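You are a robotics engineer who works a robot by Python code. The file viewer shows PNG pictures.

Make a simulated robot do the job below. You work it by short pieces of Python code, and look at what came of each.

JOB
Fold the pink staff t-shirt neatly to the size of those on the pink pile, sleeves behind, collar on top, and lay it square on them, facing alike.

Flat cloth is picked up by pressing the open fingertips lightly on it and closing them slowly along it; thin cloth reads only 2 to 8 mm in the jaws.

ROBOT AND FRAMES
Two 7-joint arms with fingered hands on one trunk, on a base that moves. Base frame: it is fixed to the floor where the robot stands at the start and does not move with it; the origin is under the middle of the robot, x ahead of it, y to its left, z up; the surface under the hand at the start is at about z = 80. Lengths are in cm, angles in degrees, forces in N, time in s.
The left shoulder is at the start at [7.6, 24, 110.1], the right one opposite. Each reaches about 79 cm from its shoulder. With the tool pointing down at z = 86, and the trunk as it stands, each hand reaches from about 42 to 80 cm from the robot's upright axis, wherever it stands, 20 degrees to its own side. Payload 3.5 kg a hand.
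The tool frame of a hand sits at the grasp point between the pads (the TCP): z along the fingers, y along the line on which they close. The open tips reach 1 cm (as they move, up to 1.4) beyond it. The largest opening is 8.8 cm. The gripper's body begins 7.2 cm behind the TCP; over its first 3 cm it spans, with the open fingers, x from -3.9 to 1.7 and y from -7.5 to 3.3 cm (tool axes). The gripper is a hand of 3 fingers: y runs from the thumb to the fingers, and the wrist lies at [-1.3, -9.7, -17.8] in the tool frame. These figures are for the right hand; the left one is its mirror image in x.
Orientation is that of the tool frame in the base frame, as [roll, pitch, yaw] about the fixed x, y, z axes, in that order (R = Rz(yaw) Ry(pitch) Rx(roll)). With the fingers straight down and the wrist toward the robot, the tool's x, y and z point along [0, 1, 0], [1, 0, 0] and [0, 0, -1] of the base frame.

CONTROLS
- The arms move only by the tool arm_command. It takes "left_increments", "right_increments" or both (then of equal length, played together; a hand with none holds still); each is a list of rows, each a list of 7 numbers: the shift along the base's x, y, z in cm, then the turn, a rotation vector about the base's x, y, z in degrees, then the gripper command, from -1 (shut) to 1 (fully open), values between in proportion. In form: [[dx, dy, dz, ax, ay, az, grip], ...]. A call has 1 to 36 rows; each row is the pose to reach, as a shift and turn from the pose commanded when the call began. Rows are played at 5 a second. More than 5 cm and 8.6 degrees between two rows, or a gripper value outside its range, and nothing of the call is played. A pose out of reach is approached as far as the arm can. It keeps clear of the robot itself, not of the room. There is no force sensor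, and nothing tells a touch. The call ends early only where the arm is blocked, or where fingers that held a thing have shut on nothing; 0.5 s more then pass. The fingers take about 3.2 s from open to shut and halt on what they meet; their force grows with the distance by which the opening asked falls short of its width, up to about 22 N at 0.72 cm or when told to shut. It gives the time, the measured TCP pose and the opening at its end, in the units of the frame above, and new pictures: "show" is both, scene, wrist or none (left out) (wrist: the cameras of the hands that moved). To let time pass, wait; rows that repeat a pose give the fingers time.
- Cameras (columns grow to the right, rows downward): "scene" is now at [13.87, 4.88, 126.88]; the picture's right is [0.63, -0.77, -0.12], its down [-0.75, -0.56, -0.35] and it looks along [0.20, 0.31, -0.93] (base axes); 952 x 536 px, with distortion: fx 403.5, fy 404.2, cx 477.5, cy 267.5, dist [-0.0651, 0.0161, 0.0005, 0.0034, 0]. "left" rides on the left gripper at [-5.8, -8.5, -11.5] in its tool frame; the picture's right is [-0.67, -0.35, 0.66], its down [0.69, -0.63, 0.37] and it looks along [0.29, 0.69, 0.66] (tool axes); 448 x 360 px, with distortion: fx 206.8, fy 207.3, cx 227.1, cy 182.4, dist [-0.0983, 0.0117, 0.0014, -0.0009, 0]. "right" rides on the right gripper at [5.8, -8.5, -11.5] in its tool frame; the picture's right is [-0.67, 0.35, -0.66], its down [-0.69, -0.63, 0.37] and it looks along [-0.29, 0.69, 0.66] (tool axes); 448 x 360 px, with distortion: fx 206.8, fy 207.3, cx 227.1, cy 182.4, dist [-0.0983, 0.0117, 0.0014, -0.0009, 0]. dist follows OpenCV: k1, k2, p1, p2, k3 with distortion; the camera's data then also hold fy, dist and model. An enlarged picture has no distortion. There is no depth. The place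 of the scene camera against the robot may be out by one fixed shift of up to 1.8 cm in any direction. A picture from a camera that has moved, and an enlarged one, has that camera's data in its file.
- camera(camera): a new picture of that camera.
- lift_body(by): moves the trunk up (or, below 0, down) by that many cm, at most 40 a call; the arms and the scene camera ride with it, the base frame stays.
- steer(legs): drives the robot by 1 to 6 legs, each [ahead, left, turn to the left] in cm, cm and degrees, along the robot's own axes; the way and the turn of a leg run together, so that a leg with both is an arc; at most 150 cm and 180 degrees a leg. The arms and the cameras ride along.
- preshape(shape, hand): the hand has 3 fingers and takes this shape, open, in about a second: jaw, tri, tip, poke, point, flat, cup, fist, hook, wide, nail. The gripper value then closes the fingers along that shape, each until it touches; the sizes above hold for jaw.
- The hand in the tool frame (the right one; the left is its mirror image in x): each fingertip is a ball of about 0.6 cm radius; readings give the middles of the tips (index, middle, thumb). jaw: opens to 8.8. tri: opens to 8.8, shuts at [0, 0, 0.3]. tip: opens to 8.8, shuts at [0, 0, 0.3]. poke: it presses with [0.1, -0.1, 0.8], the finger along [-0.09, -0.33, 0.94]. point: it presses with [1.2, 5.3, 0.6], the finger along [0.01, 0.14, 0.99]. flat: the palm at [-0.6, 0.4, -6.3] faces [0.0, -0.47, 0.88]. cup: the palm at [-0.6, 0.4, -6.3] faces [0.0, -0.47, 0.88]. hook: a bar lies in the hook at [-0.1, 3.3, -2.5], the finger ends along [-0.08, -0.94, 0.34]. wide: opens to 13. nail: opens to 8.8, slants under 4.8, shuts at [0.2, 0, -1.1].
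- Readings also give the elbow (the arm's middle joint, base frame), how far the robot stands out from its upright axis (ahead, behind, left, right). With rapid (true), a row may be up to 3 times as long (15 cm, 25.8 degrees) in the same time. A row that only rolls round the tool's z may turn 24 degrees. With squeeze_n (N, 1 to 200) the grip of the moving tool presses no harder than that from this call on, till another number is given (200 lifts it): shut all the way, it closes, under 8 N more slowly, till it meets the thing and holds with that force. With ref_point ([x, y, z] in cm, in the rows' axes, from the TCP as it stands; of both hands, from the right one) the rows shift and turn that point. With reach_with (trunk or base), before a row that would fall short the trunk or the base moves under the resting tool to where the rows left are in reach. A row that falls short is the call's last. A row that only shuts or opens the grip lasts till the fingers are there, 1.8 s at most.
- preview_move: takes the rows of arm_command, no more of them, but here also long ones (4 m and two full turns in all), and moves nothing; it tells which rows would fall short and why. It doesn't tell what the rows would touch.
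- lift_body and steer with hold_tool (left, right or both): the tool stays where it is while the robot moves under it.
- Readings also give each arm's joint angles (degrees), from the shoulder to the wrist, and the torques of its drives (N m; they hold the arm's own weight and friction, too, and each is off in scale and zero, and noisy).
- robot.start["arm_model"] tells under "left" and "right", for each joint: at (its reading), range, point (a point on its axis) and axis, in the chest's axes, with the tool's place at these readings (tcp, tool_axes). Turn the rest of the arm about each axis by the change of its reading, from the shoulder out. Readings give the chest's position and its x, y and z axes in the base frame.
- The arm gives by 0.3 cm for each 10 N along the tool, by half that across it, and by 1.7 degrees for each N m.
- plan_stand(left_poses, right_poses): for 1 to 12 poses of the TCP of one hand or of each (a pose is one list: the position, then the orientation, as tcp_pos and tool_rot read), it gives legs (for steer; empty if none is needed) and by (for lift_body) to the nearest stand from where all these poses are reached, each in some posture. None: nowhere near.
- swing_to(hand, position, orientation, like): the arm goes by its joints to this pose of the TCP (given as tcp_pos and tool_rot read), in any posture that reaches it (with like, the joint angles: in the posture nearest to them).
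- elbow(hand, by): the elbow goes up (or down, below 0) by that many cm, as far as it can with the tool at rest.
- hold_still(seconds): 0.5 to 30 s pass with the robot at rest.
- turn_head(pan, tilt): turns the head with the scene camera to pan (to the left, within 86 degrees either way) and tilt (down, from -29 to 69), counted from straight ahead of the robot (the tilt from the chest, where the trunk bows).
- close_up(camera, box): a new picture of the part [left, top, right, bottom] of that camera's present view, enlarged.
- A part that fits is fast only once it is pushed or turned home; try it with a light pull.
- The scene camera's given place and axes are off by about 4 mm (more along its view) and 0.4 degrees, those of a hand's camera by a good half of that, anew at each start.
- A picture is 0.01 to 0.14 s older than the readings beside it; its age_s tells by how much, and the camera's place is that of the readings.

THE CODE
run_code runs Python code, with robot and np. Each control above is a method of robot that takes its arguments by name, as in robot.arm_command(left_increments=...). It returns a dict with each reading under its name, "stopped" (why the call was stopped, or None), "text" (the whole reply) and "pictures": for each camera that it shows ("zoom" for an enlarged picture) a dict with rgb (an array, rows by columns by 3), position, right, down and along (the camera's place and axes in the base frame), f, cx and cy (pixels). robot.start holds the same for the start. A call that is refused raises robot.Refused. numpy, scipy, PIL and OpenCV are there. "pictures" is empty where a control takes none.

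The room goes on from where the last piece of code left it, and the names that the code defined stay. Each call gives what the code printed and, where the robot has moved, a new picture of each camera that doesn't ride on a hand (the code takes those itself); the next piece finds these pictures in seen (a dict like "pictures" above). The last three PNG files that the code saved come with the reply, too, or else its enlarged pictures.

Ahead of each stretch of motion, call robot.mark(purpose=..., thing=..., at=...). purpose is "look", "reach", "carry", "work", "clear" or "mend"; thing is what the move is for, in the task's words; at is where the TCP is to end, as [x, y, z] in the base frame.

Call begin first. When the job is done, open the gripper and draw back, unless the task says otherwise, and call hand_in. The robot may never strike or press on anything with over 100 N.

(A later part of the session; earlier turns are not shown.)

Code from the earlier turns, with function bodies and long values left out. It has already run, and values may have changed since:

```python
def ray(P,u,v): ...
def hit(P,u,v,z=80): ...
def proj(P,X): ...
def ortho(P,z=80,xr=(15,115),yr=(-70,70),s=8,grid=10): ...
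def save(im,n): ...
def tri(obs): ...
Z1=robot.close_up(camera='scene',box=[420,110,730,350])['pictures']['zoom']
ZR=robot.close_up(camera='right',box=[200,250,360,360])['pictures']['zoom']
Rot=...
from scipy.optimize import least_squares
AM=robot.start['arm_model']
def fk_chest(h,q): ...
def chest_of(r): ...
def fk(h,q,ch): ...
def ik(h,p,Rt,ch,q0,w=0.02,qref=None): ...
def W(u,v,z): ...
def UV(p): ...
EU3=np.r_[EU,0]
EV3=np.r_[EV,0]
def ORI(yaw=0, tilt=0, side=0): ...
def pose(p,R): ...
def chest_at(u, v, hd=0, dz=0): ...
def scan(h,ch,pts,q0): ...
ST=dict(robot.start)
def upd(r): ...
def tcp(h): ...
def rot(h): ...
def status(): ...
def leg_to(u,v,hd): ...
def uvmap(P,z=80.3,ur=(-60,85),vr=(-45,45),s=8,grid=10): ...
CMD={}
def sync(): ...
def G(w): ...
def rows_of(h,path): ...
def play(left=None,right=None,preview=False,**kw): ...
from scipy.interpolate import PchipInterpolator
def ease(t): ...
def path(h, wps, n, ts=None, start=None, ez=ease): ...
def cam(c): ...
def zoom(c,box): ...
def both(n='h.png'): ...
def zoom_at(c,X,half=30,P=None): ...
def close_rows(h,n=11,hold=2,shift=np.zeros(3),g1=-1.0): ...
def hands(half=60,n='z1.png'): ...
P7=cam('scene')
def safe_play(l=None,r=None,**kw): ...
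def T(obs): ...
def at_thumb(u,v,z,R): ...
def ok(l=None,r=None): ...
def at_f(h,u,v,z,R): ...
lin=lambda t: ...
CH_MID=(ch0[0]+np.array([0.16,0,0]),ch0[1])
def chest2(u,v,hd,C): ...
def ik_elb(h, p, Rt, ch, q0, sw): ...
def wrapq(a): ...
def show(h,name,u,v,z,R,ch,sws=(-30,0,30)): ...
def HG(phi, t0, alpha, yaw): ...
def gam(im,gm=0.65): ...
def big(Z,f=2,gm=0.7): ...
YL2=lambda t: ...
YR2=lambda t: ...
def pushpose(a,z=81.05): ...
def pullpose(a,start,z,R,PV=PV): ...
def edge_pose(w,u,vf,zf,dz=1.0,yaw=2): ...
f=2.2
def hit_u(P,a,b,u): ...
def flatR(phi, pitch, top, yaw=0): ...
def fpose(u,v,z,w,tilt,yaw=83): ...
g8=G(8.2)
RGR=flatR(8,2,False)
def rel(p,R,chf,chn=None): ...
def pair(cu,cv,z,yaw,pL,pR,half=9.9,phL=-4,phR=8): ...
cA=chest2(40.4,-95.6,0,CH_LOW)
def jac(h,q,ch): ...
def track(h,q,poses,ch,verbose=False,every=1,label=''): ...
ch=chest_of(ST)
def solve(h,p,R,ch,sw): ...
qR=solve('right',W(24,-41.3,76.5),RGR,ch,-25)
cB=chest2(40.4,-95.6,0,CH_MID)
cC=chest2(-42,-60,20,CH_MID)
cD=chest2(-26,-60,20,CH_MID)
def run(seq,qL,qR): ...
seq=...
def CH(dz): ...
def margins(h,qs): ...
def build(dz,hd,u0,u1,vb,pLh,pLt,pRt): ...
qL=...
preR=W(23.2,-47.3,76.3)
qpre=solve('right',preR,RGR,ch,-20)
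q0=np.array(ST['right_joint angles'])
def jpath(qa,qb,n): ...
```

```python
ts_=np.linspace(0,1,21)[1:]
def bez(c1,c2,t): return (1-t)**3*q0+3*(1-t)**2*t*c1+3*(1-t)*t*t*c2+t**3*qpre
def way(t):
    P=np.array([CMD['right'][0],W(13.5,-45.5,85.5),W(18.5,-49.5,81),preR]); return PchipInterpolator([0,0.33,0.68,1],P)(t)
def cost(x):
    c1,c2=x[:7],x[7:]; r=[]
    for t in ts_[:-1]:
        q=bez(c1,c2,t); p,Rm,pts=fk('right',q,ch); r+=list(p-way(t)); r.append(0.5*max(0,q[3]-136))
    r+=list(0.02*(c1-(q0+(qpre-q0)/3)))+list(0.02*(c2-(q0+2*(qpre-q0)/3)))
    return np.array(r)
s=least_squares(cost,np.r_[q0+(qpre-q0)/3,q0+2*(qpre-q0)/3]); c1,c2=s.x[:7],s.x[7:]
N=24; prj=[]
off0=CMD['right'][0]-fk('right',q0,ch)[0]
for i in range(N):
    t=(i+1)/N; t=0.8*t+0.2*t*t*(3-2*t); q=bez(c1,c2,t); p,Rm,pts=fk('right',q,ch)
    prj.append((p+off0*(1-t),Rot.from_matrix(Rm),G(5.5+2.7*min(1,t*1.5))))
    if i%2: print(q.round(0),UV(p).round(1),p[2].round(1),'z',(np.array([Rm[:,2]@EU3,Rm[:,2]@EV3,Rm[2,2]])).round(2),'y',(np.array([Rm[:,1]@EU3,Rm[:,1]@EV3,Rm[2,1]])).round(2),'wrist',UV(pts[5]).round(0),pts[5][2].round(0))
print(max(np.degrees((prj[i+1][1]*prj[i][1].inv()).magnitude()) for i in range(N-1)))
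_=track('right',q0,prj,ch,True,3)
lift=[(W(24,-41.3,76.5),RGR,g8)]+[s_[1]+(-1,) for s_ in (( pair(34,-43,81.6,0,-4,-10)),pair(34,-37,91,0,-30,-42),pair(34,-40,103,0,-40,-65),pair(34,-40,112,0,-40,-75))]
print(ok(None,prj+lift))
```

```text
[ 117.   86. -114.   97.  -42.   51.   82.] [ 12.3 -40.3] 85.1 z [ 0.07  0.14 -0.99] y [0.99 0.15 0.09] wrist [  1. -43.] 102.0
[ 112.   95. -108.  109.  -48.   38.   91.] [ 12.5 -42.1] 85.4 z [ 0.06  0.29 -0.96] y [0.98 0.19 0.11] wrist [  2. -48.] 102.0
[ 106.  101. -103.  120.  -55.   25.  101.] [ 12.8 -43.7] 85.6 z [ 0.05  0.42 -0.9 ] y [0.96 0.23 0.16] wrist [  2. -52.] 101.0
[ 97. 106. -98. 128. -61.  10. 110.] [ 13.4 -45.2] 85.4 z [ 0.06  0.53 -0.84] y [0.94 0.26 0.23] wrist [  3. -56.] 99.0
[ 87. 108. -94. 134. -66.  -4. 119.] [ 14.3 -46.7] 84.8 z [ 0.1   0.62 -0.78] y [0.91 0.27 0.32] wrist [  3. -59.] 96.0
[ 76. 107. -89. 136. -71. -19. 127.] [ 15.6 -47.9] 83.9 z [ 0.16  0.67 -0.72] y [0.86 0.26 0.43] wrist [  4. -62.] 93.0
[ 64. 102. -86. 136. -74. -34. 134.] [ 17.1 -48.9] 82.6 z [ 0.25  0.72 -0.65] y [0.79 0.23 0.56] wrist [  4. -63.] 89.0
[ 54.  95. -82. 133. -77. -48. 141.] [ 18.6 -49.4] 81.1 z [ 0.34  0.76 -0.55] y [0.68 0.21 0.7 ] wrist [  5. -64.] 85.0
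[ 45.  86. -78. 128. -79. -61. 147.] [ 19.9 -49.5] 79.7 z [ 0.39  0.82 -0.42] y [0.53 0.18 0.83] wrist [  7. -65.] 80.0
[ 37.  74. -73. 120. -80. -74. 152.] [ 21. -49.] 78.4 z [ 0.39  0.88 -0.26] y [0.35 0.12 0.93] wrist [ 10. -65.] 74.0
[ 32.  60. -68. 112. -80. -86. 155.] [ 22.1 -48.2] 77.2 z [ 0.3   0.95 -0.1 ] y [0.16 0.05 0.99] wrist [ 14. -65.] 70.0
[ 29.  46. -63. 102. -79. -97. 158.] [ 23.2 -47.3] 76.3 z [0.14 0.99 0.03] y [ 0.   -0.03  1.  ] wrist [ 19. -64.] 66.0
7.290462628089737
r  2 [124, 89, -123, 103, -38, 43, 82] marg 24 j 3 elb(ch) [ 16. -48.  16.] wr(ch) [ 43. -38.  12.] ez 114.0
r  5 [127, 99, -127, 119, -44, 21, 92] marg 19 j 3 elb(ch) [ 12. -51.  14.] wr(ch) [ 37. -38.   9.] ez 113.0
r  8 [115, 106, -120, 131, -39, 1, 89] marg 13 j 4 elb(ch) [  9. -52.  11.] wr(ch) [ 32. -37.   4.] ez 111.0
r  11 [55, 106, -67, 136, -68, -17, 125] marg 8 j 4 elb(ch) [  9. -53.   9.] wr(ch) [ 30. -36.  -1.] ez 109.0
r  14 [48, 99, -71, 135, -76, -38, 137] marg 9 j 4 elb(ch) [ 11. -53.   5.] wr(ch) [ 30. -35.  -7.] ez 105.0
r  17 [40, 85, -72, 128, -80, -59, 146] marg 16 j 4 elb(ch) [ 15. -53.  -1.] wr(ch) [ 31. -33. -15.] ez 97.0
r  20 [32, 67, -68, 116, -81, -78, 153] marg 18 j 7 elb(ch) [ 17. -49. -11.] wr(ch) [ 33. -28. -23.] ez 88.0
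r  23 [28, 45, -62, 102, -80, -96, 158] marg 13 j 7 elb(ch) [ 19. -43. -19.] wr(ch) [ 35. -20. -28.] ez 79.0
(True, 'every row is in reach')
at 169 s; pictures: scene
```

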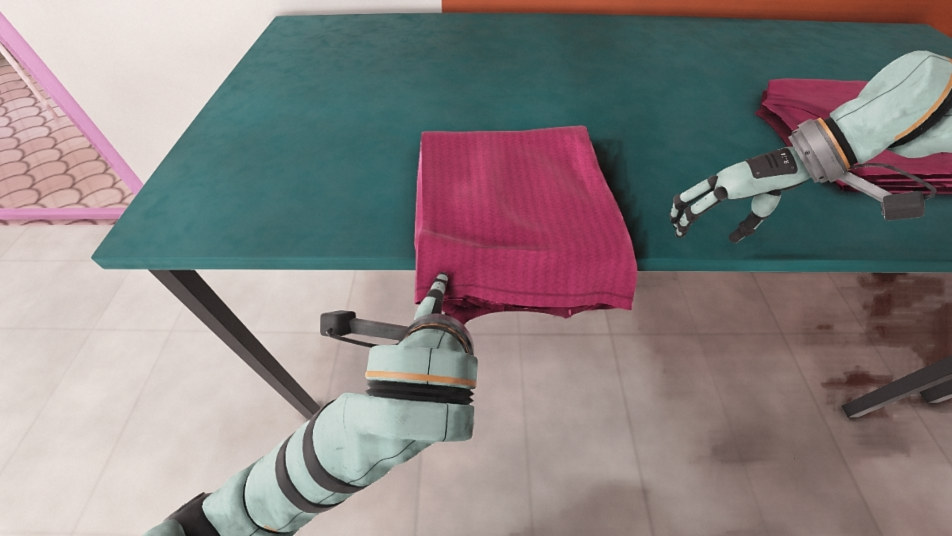

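```python
robot.mark(purpose="reach", thing="other shoulder corner of the folded pink staff t-shirt", at=W(24,-42,78).tolist())
safe_play(None,prj)
upd(robot.elbow(hand='left',by=15)); status()
ZB=zoom('right',[0,0,448,360]); save(big(ZB,2.2,0.7),'z1.png')
ZS1=zoom('scene',[400,240,700,400]); save(ZS1['rgb'],'z2.png')
```

```text
t 177.3 base uv [ 40.4 -95.6] hd -0.1 chest [-26.5, 38.11, 103.09] [0.9399, -0.1671, -0.2977] [-11.6, 33.9]
left uv [ 44.02 -43.75] z 81.57 [-93.8, -0.3, -103.8] w 0.52 q [73.7, 35.8, -69.3, 126.4, 59.5, -125.9, -46.8] elb [ 72. -58.] 89.4
   tips [[-0.48, 0.95, 0.37], [1.08, 1.02, 0.31], [-0.03, -0.48, 0.13]] tq [12.11, 3.05, 5.09, 2.74, -0.28, -0.28, -0.14]
right uv [ 23.22 -47.31] z 76.3 [88.0, 0.3, 87.9] w 8.27 q [9.4, 28.1, -33.2, 101.0, 26.7, 67.4, -54.0] elb [  3. -87.] 74.2
   tips [[0.41, 4.7, 0.36], [-0.9, 4.69, 0.29], [0.05, -4.69, 0.11]] tq [3.45, 2.14, 2.77, 3.35, -0.29, 0.4, 0.0]
at 177 s; pictures: scene, z1.png, z2.png
```

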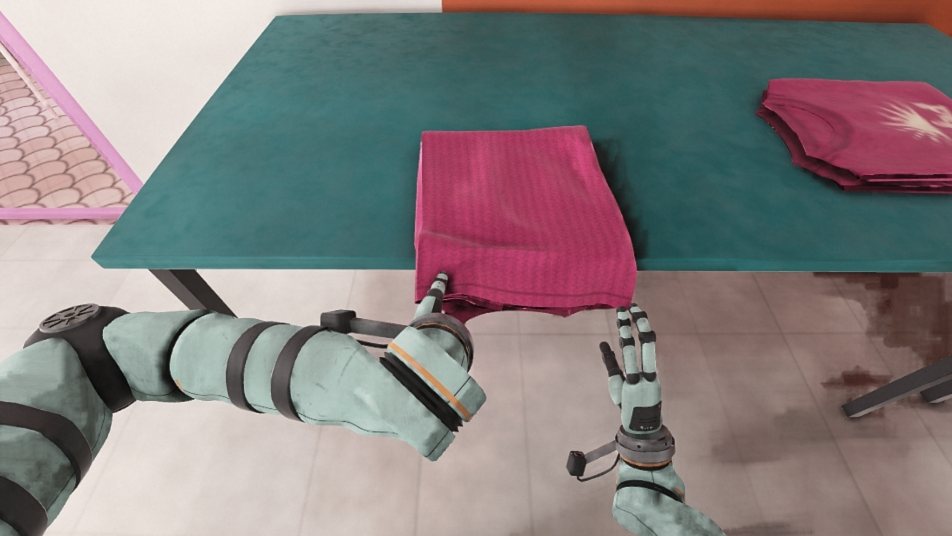

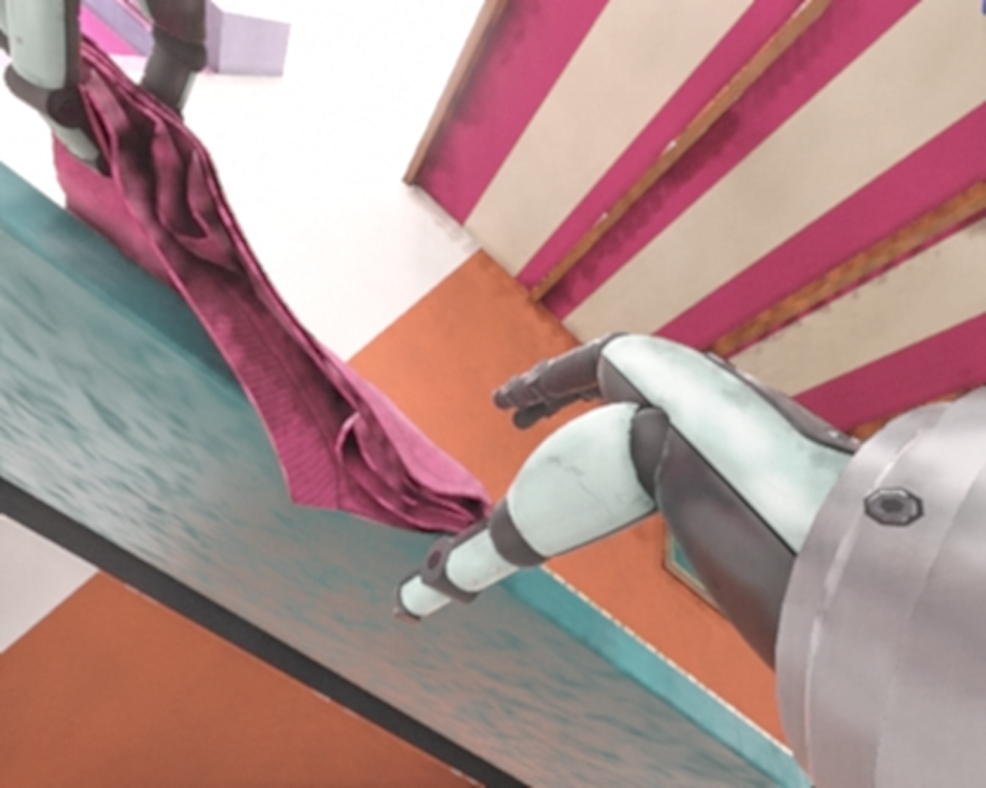

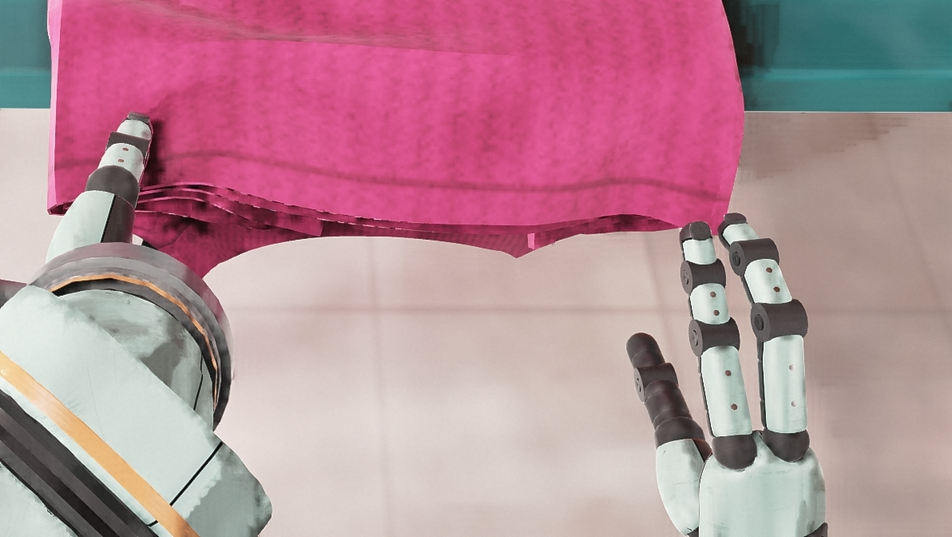

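```python
ch=chest_of(ST)
sq=build(8,25,-45,-25,-58,-40,-70,-80)
exl=[rel(*s[0],c)+(-1,) for s,c in sq]; exr=[rel(*s[1],c)+(-1,) for s,c in sq]
gr=[(W(24,-41.3,76.5),RGR,g8)]
_=track('right',ST['right_joint angles'],gr+exr,ch,True)
_=track('left',ST['left_joint angles'],exl,ch,True)
hold=[(CMD['left'][0],CMD['left'][1],-1)]
print(ok(hold+exl,gr+exr))
```

```text
r  0 [19, 26, -32, 92, 30, 65, -52] marg 48 j 2 elb(ch) [ 17. -35. -26.] wr(ch) [ 41. -20. -26.] ez 74.0
r  1 [9, 23, -22, 117, 58, 35, -65] marg 27 j 4 elb(ch) [ 12. -35. -27.] wr(ch) [ 35. -20. -18.] ez 73.0
r  2 [36, 39, -19, 136, 150, 79, -151] marg 7 j 4 elb(ch) [ 24. -40. -17.] wr(ch) [ 32. -20.   2.] ez 80.0
r  3 [70, 52, -15, 132, 174, 127, -166] marg -9 j 5 elb(ch) [ 30. -41.   1.] wr(ch) [ 28. -20.  20.] ez 95.0
r  4 [58, 43, -18, 119, 175, 114, -168] marg -10 j 5 elb(ch) [ 30. -39.  -7.] wr(ch) [ 38. -20.  13.] ez 87.0
r  5 [63, 45, -10, 94, 215, 110, -208] marg -50 j 5 elb(ch) [ 31. -39.  -4.] wr(ch) [ 47. -29.  17.] ez 90.0
r  6 [61, 55, -8, 82, 239, 121, -248] marg -75 j 7 elb(ch) [ 28. -44.  -3.] wr(ch) [ 48. -39.  17.] ez 92.0
r  7 [63, 42, -21, 79, 228, 114, -242] marg -70 j 7 elb(ch) [ 31. -38.  -5.] wr(ch) [ 54. -28.  10.] ez 88.0
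r  8 [56, 52, -32, 83, 224, 119, -248] marg -75 j 7 elb(ch) [ 28. -43.  -6.] wr(ch) [ 53. -31.   3.] ez 89.0
r  9 [69, 20, -51, 39, 210, 109, -248] marg -76 j 7 elb(ch) [ 35. -26.  -8.] wr(ch) [ 61. -15. -10.] ez 85.0
r  10 [79, 7, -42, 12, 216, 95, -254] marg -81 j 7 elb(ch) [ 35. -18.  -4.] wr(ch) [ 63. -12.  -9.] ez 89.0
l  0 [75, 35, -69, 124, 60, -124, -48] marg 19 j 4 elb(ch) [35. 32. -3.] wr(ch) [31.  3. -1.] ez 90.0
l  1 [93, 38, -53, 107, 109, -127, -57] marg 36 j 6 elb(ch) [35. 30.  7.] wr(ch) [37.  3. 17.] ez 100.0
l  2 [112, 42, -55, 96, 139, -133, -55] marg 24 j 5 elb(ch) [31. 29. 17.] wr(ch) [34.  3. 29.] ez 110.0
l  3 [97, 32, -53, 80, 131, -131, -69] marg 32 j 6 elb(ch) [35. 27.  9.] wr(ch) [46.  3. 21.] ez 101.0
l  4 [110, 29, -67, 81, 150, -121, -27] marg 14 j 5 elb(ch) [33. 23. 15.] wr(ch) [41. -4. 22.] ez 107.0
l  5 [120, 12, -68, 74, 145, -96, 2] marg 18 j 5 elb(ch) [31. 13. 16.] wr(ch) [ 33. -15.  21.] ez 109.0
l  6 [89, 30, -63, 98, 129, -78, -11] marg 35 j 5 elb(ch) [36. 27.  4.] wr(ch) [41. -1.  9.] ez 96.0
l  7 [74, 16, -65, 93, 111, -60, -20] marg 38 j 2 elb(ch) [35. 22. -7.] wr(ch) [39. -6. -3.] ez 86.0
l  8 [44, 20, -52, 77, 134, -71, -67] marg 29 j 5 elb(ch) [ 27.  29. -20.] wr(ch) [ 47.   8. -22.] ez 76.0
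l  9 [45, 27, -50, 77, 140, -78, -67] marg 24 j 5 elb(ch) [ 28.  33. -18.] wr(ch) [ 49.  14. -20.] ez 78.0
(False, 'left hand would fall short: row 7 (row 7: the arm would meet the other arm; short by 6.7 cm and 12.0 degrees; another posture of the arm reaches the last pose; with reach_with the robot looks for a place from which the rows are in reach)')
at 177 s; pictures: scene
```

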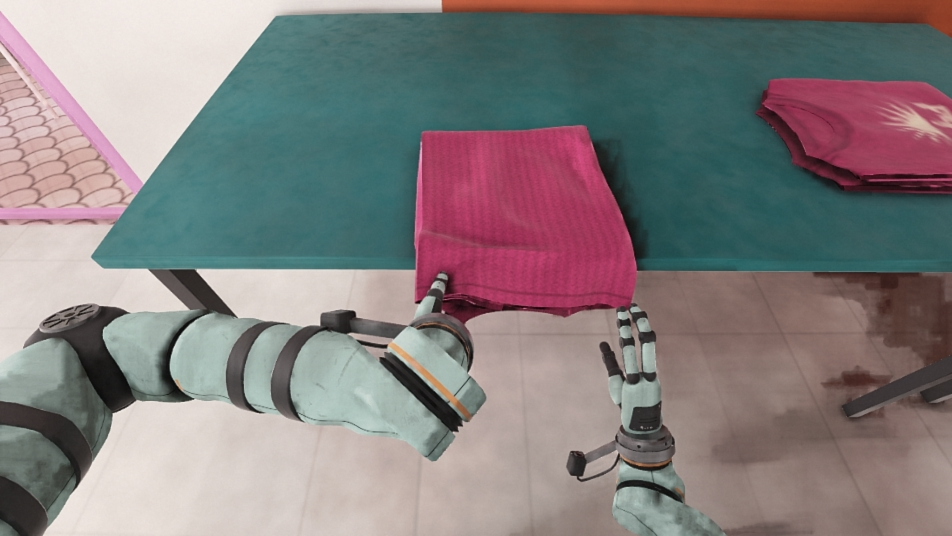

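```python
print('collar tip',T([(ZB,294/f,503/f),(ZS1,519,257)]),'sh edge',hit_u(ZB,440/f,532/f,23.5),hit_u(ZB,400/f,524/f,24.5))
pr=path('right',[(W(23.9,-43.2,76.4),RGR,g8),(W(24.1,-41.4,76.7),RGR,G(7.4))],6,ts=[0.6,1],ez=lin)
ws=np.linspace(6.85,0,13)
for i,w in enumerate(ws):
    t=(i+1)/len(ws); k=np.clip((t-0.35)/0.65,0,1)
    pr.append((W(24.1,-41.3-1.2*k,76.7+2.3*t),flatR(8,2-4*t,False),G(w)))
pr+=[pr[-1]]*2
safe_play(None,pr); status()
ZB=zoom_at('right',tcp('right'),90); ZA=zoom_at('left',W(32,-43,80),130); save(np.hstack([big(ZA,1.6,0.8),big(ZB,1.6,0.7)]),'z1.png')
ZS1=zoom('scene',[400,220,700,380]); save(ZS1['rgb'],'z2.png')
```

```text
collar tip ([28.0, -43.3], np.float64(72.7), [0.06, 0.06]) sh edge [np.float64(-47.2), np.float64(73.2)] [np.float64(-45.3), np.float64(73.5)]
t 182.1 base uv [ 40.4 -95.6] hd -0.1 chest [-26.49, 38.11, 103.09] [0.9399, -0.1671, -0.2978] [-11.6, 33.9]
left uv [ 44.   -43.76] z 81.57 [-93.9, -0.3, -104.0] w 0.52 q [73.6, 35.8, -69.1, 126.4, 59.6, -125.9, -47.0] elb [ 72. -58.] 89.4
   tips [[-0.48, 0.95, 0.37], [1.08, 1.02, 0.31], [-0.03, -0.48, 0.13]] tq [12.43, 3.03, 4.84, 2.79, -0.34, -0.33, -0.09]
right uv [ 24.13 -42.47] z 79.01 [92.0, -0.3, 87.9] w 0.0 q [14.3, 25.6, -28.9, 103.5, 38.2, 53.2, -54.7] elb [  5. -84.] 73.7
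   tips [[0.46, 0.34, 0.42], [-1.23, 0.24, 0.45], [0.06, -1.22, 0.37]] tq [4.75, 1.98, 3.27, 3.56, -0.23, 0.32, 0.01]
at 183 s; pictures: scene, z1.png, z2.png
```

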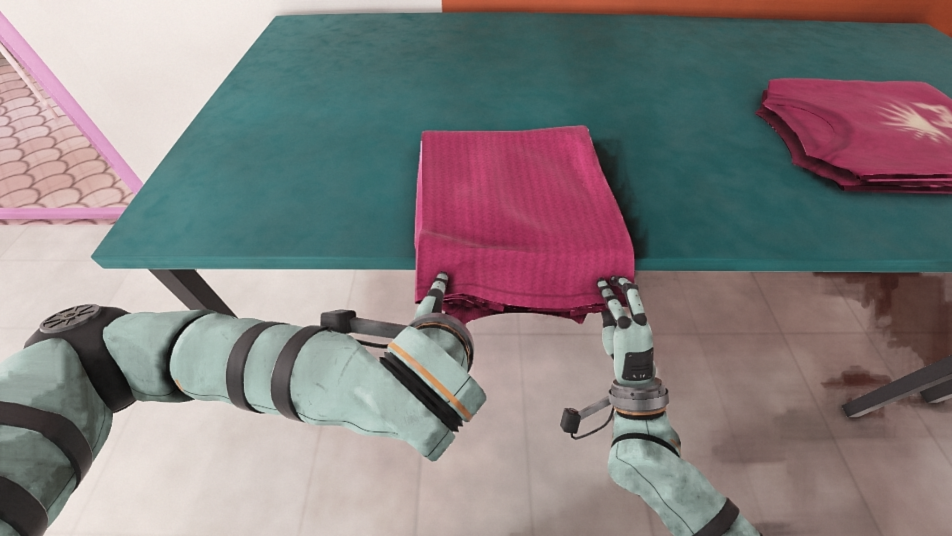

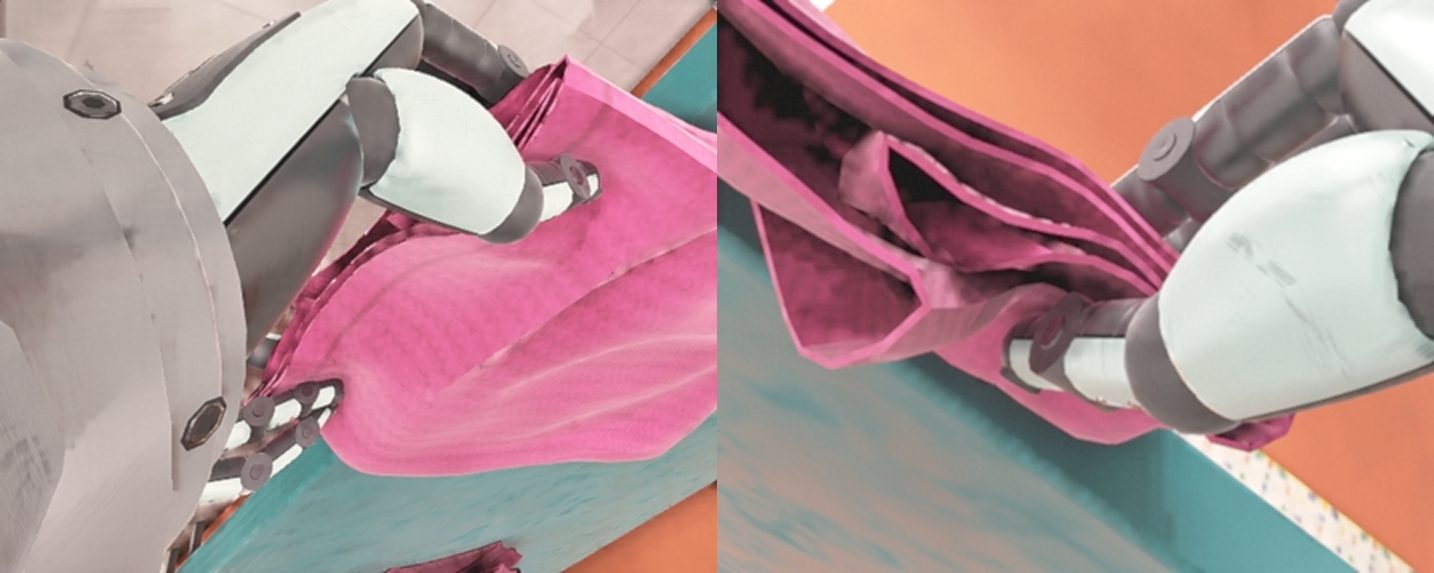

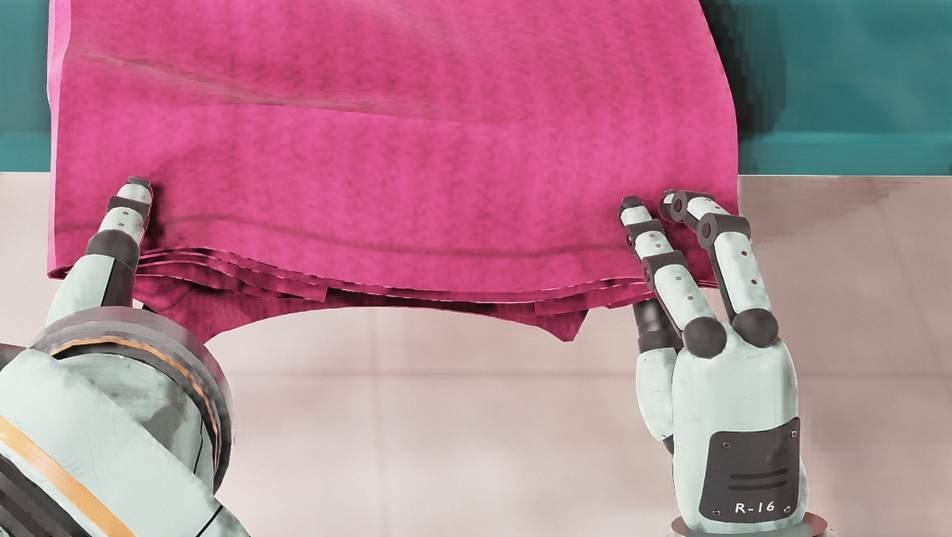

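```python
def pairpath(keys,n,ts=None,ez=ease,g_=(-1,-1)):
    K=np.array(keys,float); ts=np.linspace(0,1,len(K)) if ts is None else np.array(ts)
    X=PchipInterpolator(ts,K)(np.clip(ez(np.arange(1,n+1)/n),0,1))
    L=[];R_=[]
    for x in X:
        a,b=pair(*x); L.append(a+(g_[0],)); R_.append(b+(g_[1],))
    return L,R_
pl=path('left',[(W(44,-42.5,84),flatR(-4,-12,True),-1),(W(44,-38.5,92),flatR(-4,-30,True),-1),(W(44,-39,103),flatR(-4,-40,True),-1)],17,ts=[0.27,0.6,1],ez=lambda t:0.7*t+0.3*t*t*(3-2*t))
pr=path('right',[(W(24.1,-42.5,84),flatR(8,-17,False),-1),(W(24.1,-38.5,92),flatR(8,-42,False),-1),(W(24.1,-39,103),flatR(8,-65,False),-1)],17,ts=[0.27,0.6,1],ez=lambda t:0.7*t+0.3*t*t*(3-2*t))
def future(dz,hd,u0,u1,vb,pLt,pRt):
    cB=chest2(40.4,-95.6,0,CH(dz)); cC=chest2(u0,vb,hd,CH(dz)); cD=chest2(u1,vb,hd,CH(dz))
    sq=[(pair(34,-39,118,0,-40,-65),cB)]
    a0=[rel(*x,cB) for x in sq[0][0]]
    # centre of the pair at touch-down, in the terms of stand B
    pc=cB[0]+cB[1]@cC[1].T@(W(-47,-11,118)-cC[0]); cu,cv=UV(pc)
    for t in (0.25,0.5,0.75,1): sq.append((pair(34+(cu-34)*t,-39+(cv+39)*t,118,(90-hd)*t,-40+(pLt+40)*t,-65+(pRt+65)*t),cB))
    sq+=[(pair(-38,-11,108,90,-90,pRt-10),cC),(pair(-28,-11,99,90,-105,-110),cD),(pair(-17,-11,85.5,90,-125,-130),cD),(pair(-10,-11,86,90,-122,-120),cD)]
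    return [rel(*s[0],c)+(-1,) for s,c in sq],[rel(*s[1],c)+(-1,) for s,c in sq]
print(ok(pl,pr))
for args in [(8,25,-45,-25,-58,-70,-80),(8,25,-50,-25,-60,-70,-90),(8,35,-55,-32,-60,-70,-90),(8,25,-52,-25,-60,-85,-100)]:
    el,er=future(*args); print(args,ok(pl+el,pr+er))
```

```text
(True, 'every row is in reach')
(8, 25, -45, -25, -58, -70, -80) (False, 'left hand would fall short: row 21, 22 (row 21: the arm would meet the other arm; short by 0.5 cm and 1.0 degrees; another posture of the arm reaches the last pose; with reach_with the robot looks for a place from which the rows are in reach)')
(8, 25, -50, -25, -60, -70, -90) (False, 'right hand would fall short: row 26 (row 26: the arm is stretched; short by 5.7 cm and 9.0 degrees; the last pose is in reach with the trunk moved by -10.0 cm; with reach_with the robot looks for a place from which the rows are in reach)')
(8, 35, -55, -32, -60, -70, -90) (False, 'right hand would fall short: row 26 (row 26: the arm is stretched; short by 5.5 cm and 8.0 degrees; the last pose is in reach with the trunk moved by -10.0 cm; with reach_with the robot looks for a place from which the rows are in reach)')
(8, 25, -52, -25, -60, -85, -100) (False, 'right hand would fall short: row 26 (row 26: the arm is stretched; short by 5.7 cm and 9.0 degrees; the last pose is in reach with the trunk moved by -10.0 cm; with reach_with the robot looks for a place from which the rows are in reach)')
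at 186 s; pictures: scene
```

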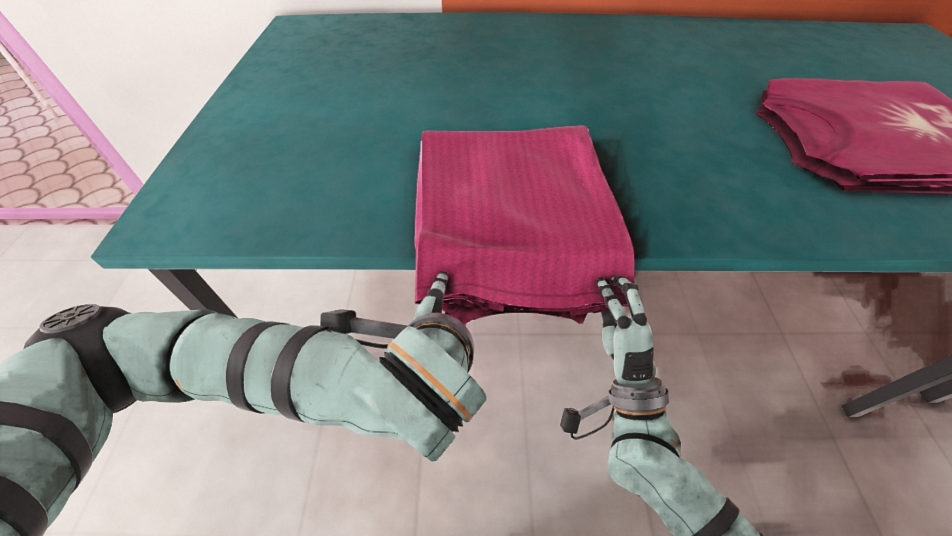

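```python
robot.mark(purpose="carry", thing="folded pink staff t-shirt to the pink pile", at=W(-17,-1,85.5).tolist())
safe_play(pl,pr); status()
a,b=both()
```

```text
t 190.7 base uv [ 40.4 -95.6] hd -0.1 chest [-26.46, 38.13, 103.11] [0.9399, -0.1672, -0.2977] [-11.6, 33.9]
left uv [ 44.17 -39.  ] z 102.99 [-130.0, -2.5, -103.2] w 0.52 q [113.5, 42.3, -55.4, 91.2, 139.3, -132.5, -59.8] elb [ 69. -55.] 111.0
   tips [[-0.44, 1.02, 0.37], [1.08, 1.02, 0.31], [-0.03, -0.48, 0.13]] tq [15.11, 5.08, 5.55, 0.35, -0.11, -0.14, -0.1]
right uv [ 24.14 -39.02] z 103.0 [154.9, -7.3, 83.6] w 0.0 q [76.5, -11.6, 22.7, 127.5, 45.2, -150.5, 50.8] elb [ 28. -60.] 87.5
   tips [[0.61, 0.13, 0.34], [-1.06, 0.05, 0.45], [-0.01, -1.29, 0.44]] tq [11.03, 1.44, -1.02, 0.14, -0.02, 0.58, -0.02]
at 191 s; pictures: scene, h.png
```

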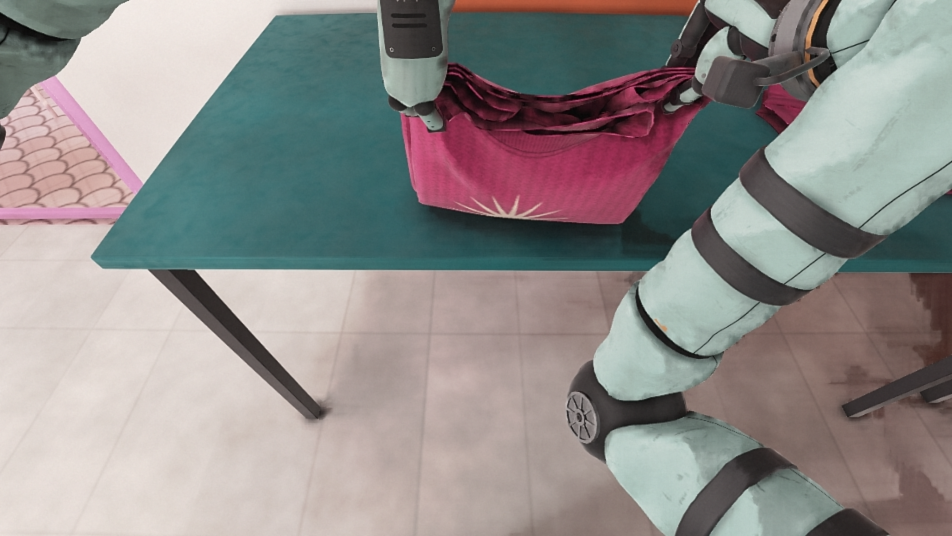

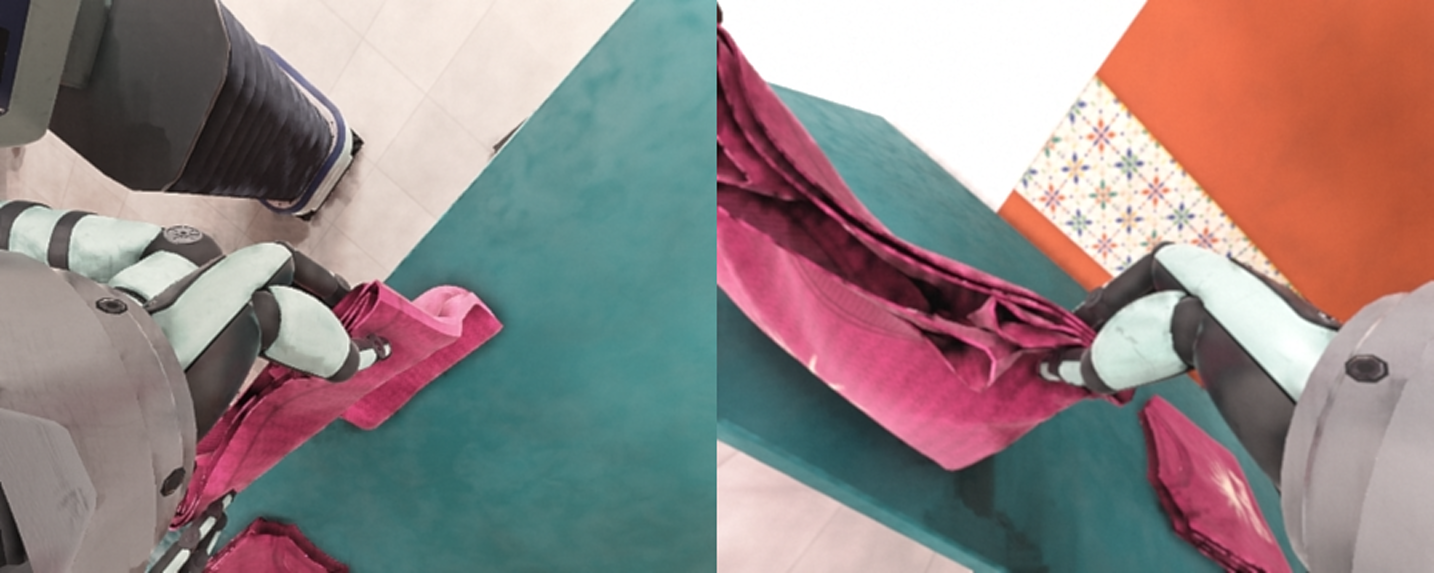

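```python
r=upd(robot.lift_body(by=15)); sync(); status()
a,b=both()
```

```text
t 195.9 base uv [ 40.4 -95.6] hd -0.1 chest [-32.32, 39.15, 119.23] [0.9798, -0.1743, -0.0984] [-26.6, 18.9]
left uv [ 44.16 -38.79] z 117.78 [-130.2, -2.5, -103.2] w 0.52 q [104.4, 36.1, -63.1, 75.8, 130.8, -120.0, -79.5] elb [ 68. -61.] 128.5
   tips [[-0.44, 1.02, 0.37], [1.08, 1.02, 0.31], [-0.03, -0.48, 0.13]] tq [17.58, 5.73, 5.42, 0.18, 0.02, -0.17, -0.01]
right uv [ 24.08 -38.8 ] z 117.76 [155.1, -7.1, 83.5] w 0.0 q [57.5, 13.9, 2.0, 114.3, 55.4, -127.2, 65.4] elb [ 14. -65.] 103.3
   tips [[0.61, 0.13, 0.34], [-1.06, 0.05, 0.45], [-0.01, -1.29, 0.44]] tq [12.94, 2.12, 2.9, 1.59, -0.19, 0.36, 0.03]
at 196 s; pictures: scene, h.png
```

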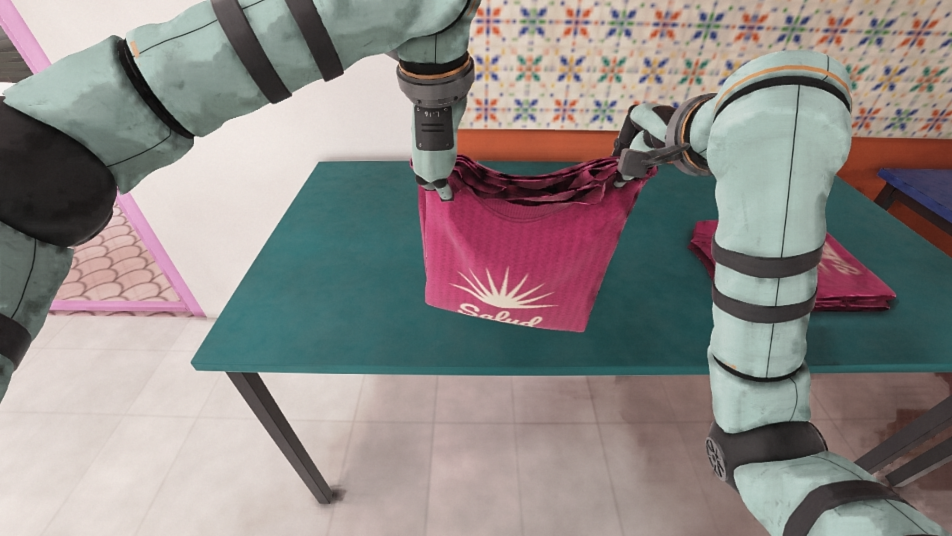

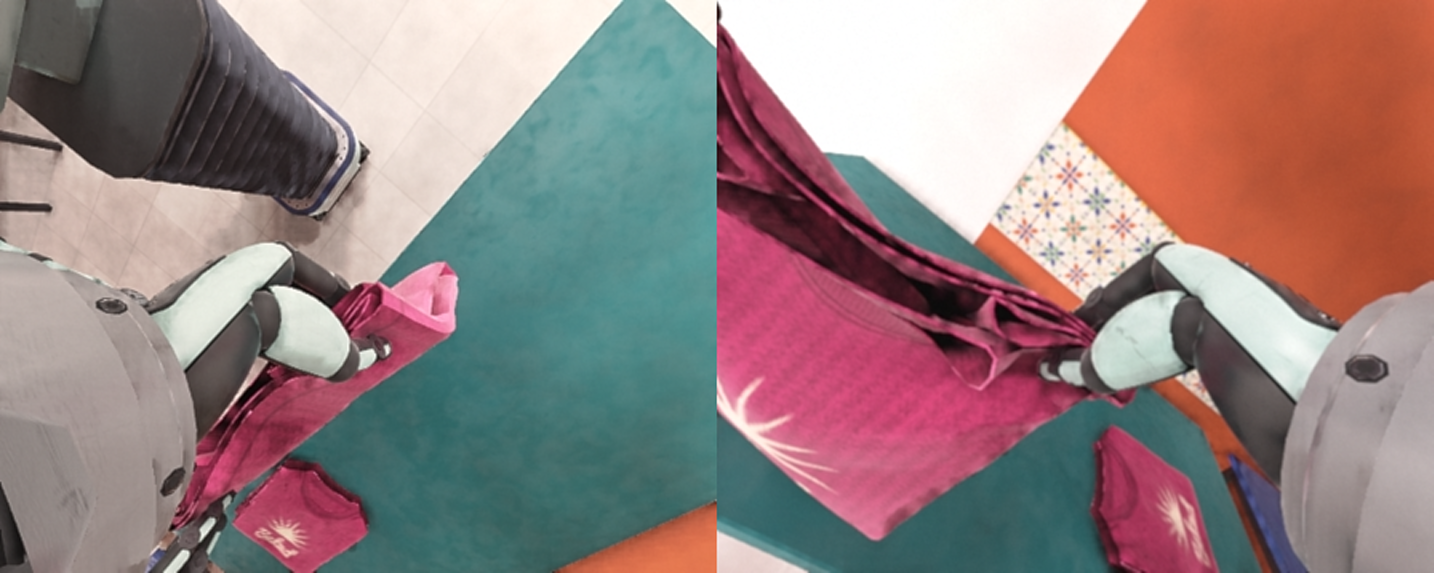

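```python
ZS1=zoom('scene',[390,140,680,350]); save(ZS1['rgb'],'z2.png')
ZA=zoom('left',[190,140,310,236]); ZB=zoom('right',[0,200,200,360]); save(np.hstack([big(ZA,1.6,0.9),big(ZB,1.6,0.8)]),'z1.png')
ZP=zoom('left',[135,275,241,360]); save(big(ZP,2,1.0),'z3.png')
```

```text
at 197 s; pictures: z2.png, z1.png, z3.png
```

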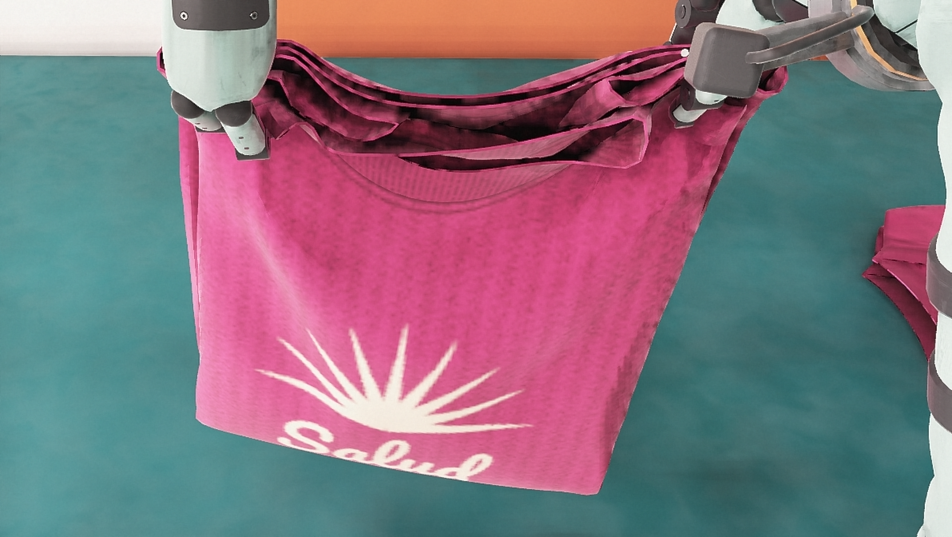

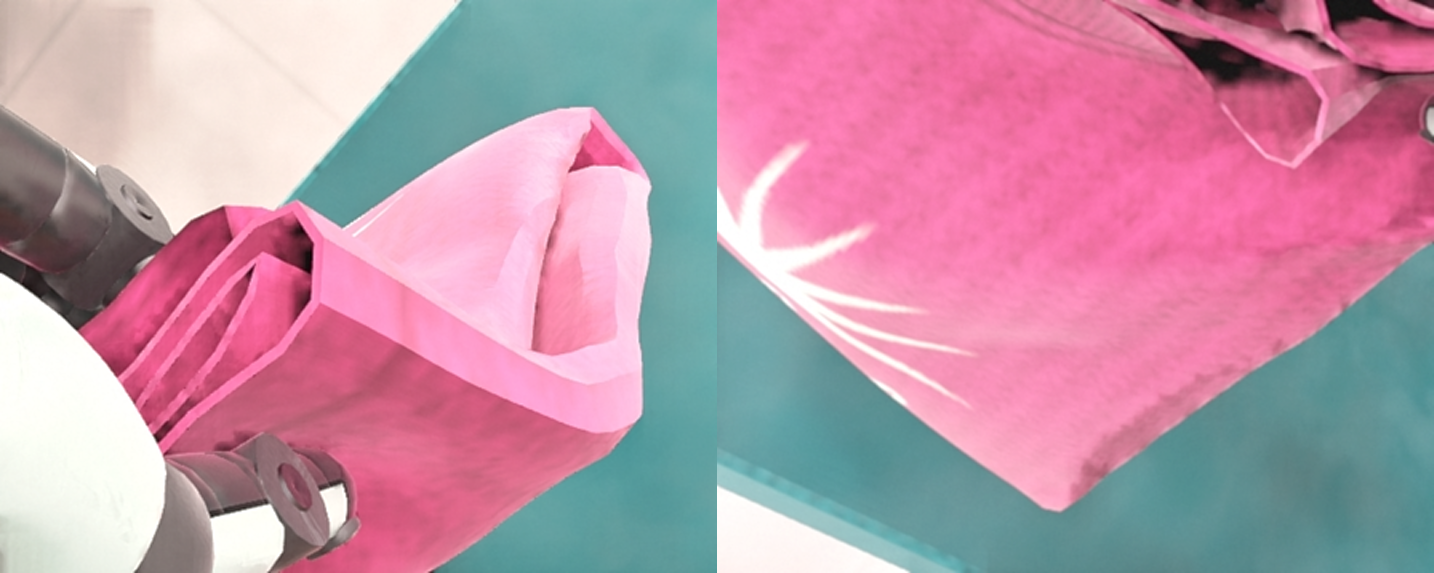

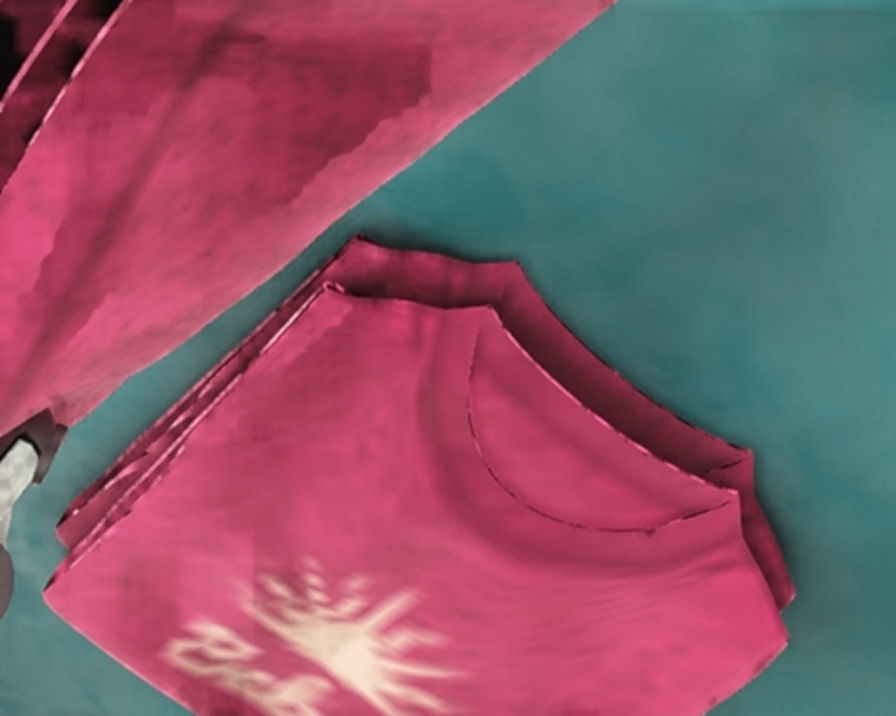

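```python
for nm,a,b in [('top near sh',(332,285),(392,465)),('top near tip',(490,308),(277,409)),('top far tip',(738,491),(178,233)),('top far sh',(790,638),(189,144)),('top near fold',(45,597),(763,302)),('bot near tip',(518,262),(257,426)),('bot far tip',(752,450),(173,248)),('bot near sh',(358,236),(362,487)),('bot near fold',(56,528),(748,340))]:
    print(nm,T([(ZP,a[0]/2,a[1]/2),(Z1,*b)]))
print('far fold',T([(ZR,383,303),(Z1,545,55),(P7,836,193)]))
print('hang right corner',T([(ZS1,598,493),(ZB,(1055-717)/1.6,511/1.6)]))
print('hang left corner',T([(ZS1,198,421),(ZA,593/1.6,108/1.6)]))
print('left side',[hit_u(ZA,a/1.6,b/1.6,47.3) for a,b in [(300,205),(320,300),(610,430),(640,380),(650,190),(593,108),(500,135),(400,190),(570,175),(535,350)]])
print('right collar tip',T([(ZS1,648,110),(ZB,(1312-717)/1.6,70/1.6)]),T([(ZS1,632,165),(ZB,(1293-717)/1.6,165/1.6)]))
```

```text
top near sh ([-16.9, -25.1], np.float64(81.9), [0.04, 0.04])
top near tip ([-12.3, -19.0], np.float64(81.5), [0.03, 0.03])
top far tip ([-11.8, -4.0], np.float64(81.4), [0.17, 0.17])
top far sh ([-15.1, 2.2], np.float64(83.0), [0.17, 0.17])
top near fold ([-48.0, -23.9], np.float64(82.5), [0.2, 0.2])
bot near tip ([-11.2, -18.8], np.float64(79.6), [0.03, 0.03])
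bot far tip ([-11.6, -3.7], np.float64(79.4), [0.24, 0.24])
bot near sh ([-15.1, -25.4], np.float64(80.7), [0.08, 0.08])
bot near fold ([-46.7, -25.5], np.float64(80.4), [0.14, 0.14])
far fold ([-48.8, 3.9], np.float64(81.9), [0.2, 0.05, 0.24])
hang right corner ([23.2, -40.0], np.float64(90.7), [0.09, 0.09])
hang left corner ([48.6, -34.0], np.float64(90.9), [0.02, 0.02])
left side [[np.float64(-41.0), np.float64(119.0)], [np.float64(-40.4), np.float64(121.1)], [np.float64(-36.3), np.float64(117.6)], [np.float64(-35.1), np.float64(114.0)], [np.float64(-28.6), np.float64(82.9)], [np.float64(-28.9), np.float64(64.4)], [np.float64(-37.3), np.float64(101.9)], [np.float64(-39.8), np.float64(114.9)], [np.float64(-34.6), np.float64(98.4)], [np.float64(-37.4), np.float64(117.0)]]
right collar tip ([27.7, -46.3], np.float64(120.7), [0.04, 0.04]) ([26.7, -43.4], np.float64(116.4), [0.1, 0.1])
at 197 s; pictures: none, as the robot has not moved
```

```python
def chest_local():
    x,y,a=ST['robot x, y, heading']; M=Rot.from_euler('z',-a,degrees=True).as_matrix(); c,A=chest_of(ST); return M@(c-[x,y,0]),M@A
CHH=chest_local(); print(CHH[0].round(1))
cB=chest_of(ST); cC=chest2(-50,-60,25,CHH); cD=chest2(-24,-58,25,CHH)
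pc=cB[0]+cB[1]@cC[1].T@(W(-49,-10.8,118.5)-cC[0]); cu,cv=UV(pc); print(cu,cv)
keys=[(34.1,-38.8,117.8,0,-40,-65,10.05),((34.1+cu)/2,(-38.8+cv)/2,118.3,32,-60,-78,10.1),(cu,cv,118.5,65,-82,-90,10.1)]
pl,pr=pairpath(keys,20)
sq=[(pair(-43,-11,113,90,-88,-95),cC),(pair(-36,-11,107,90,-95,-100),cC),(pair(-28,-11,99,90,-105,-110),cD),(pair(-17,-11,85.5,90,-125,-125),cD),(pair(-11,-11,86,90,-122,-110),cD)]
el=[rel(*s[0],c)+(-1,) for s,c in sq]; er=[rel(*s[1],c)+(-1,) for s,c in sq]
o=ok(pl,pr); print(o); print(ok(pl+el,pr+er))
if o[0]:
    safe_play(pl,pr); status(); a,b=both()
```

```text
[ -0.   -0.4 119.2]
20.41701387801857 -50.63417984479647
(True, 'every row is in reach')
(True, 'every row is in reach')
t 202.1 base uv [ 40.4 -95.6] hd -0.1 chest [-32.45, 39.11, 119.29] [0.9799, -0.1742, -0.0969] [-26.6, 18.9]
left uv [ 24.66 -59.96] z 118.69 [-171.8, -4.0, -35.3] w 0.49 q [116.9, 22.8, -69.3, 80.4, 146.8, -84.2, -7.9] elb [ 59. -62.] 132.8
   tips [[-0.44, 1.02, 0.37], [1.08, 1.02, 0.31], [0.05, -0.51, 0.13]] tq [14.35, 6.1, 5.74, -1.37, 0.29, 0.29, -0.04]
right uv [ 16.14 -41.67] z 118.8 [179.5, -8.0, 145.0] w 0.0 q [73.5, 44.2, -6.5, 71.3, 140.6, -143.3, 30.2] elb [  2. -64.] 116.61
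   tips [[0.61, 0.13, 0.34], [-1.06, -0.03, 0.28], [0.19, -1.29, 0.44]] tq [14.6, 6.05, 4.49, 1.51, 0.18, 0.46, 0.0]
at 202 s; pictures: scene, h.png
```

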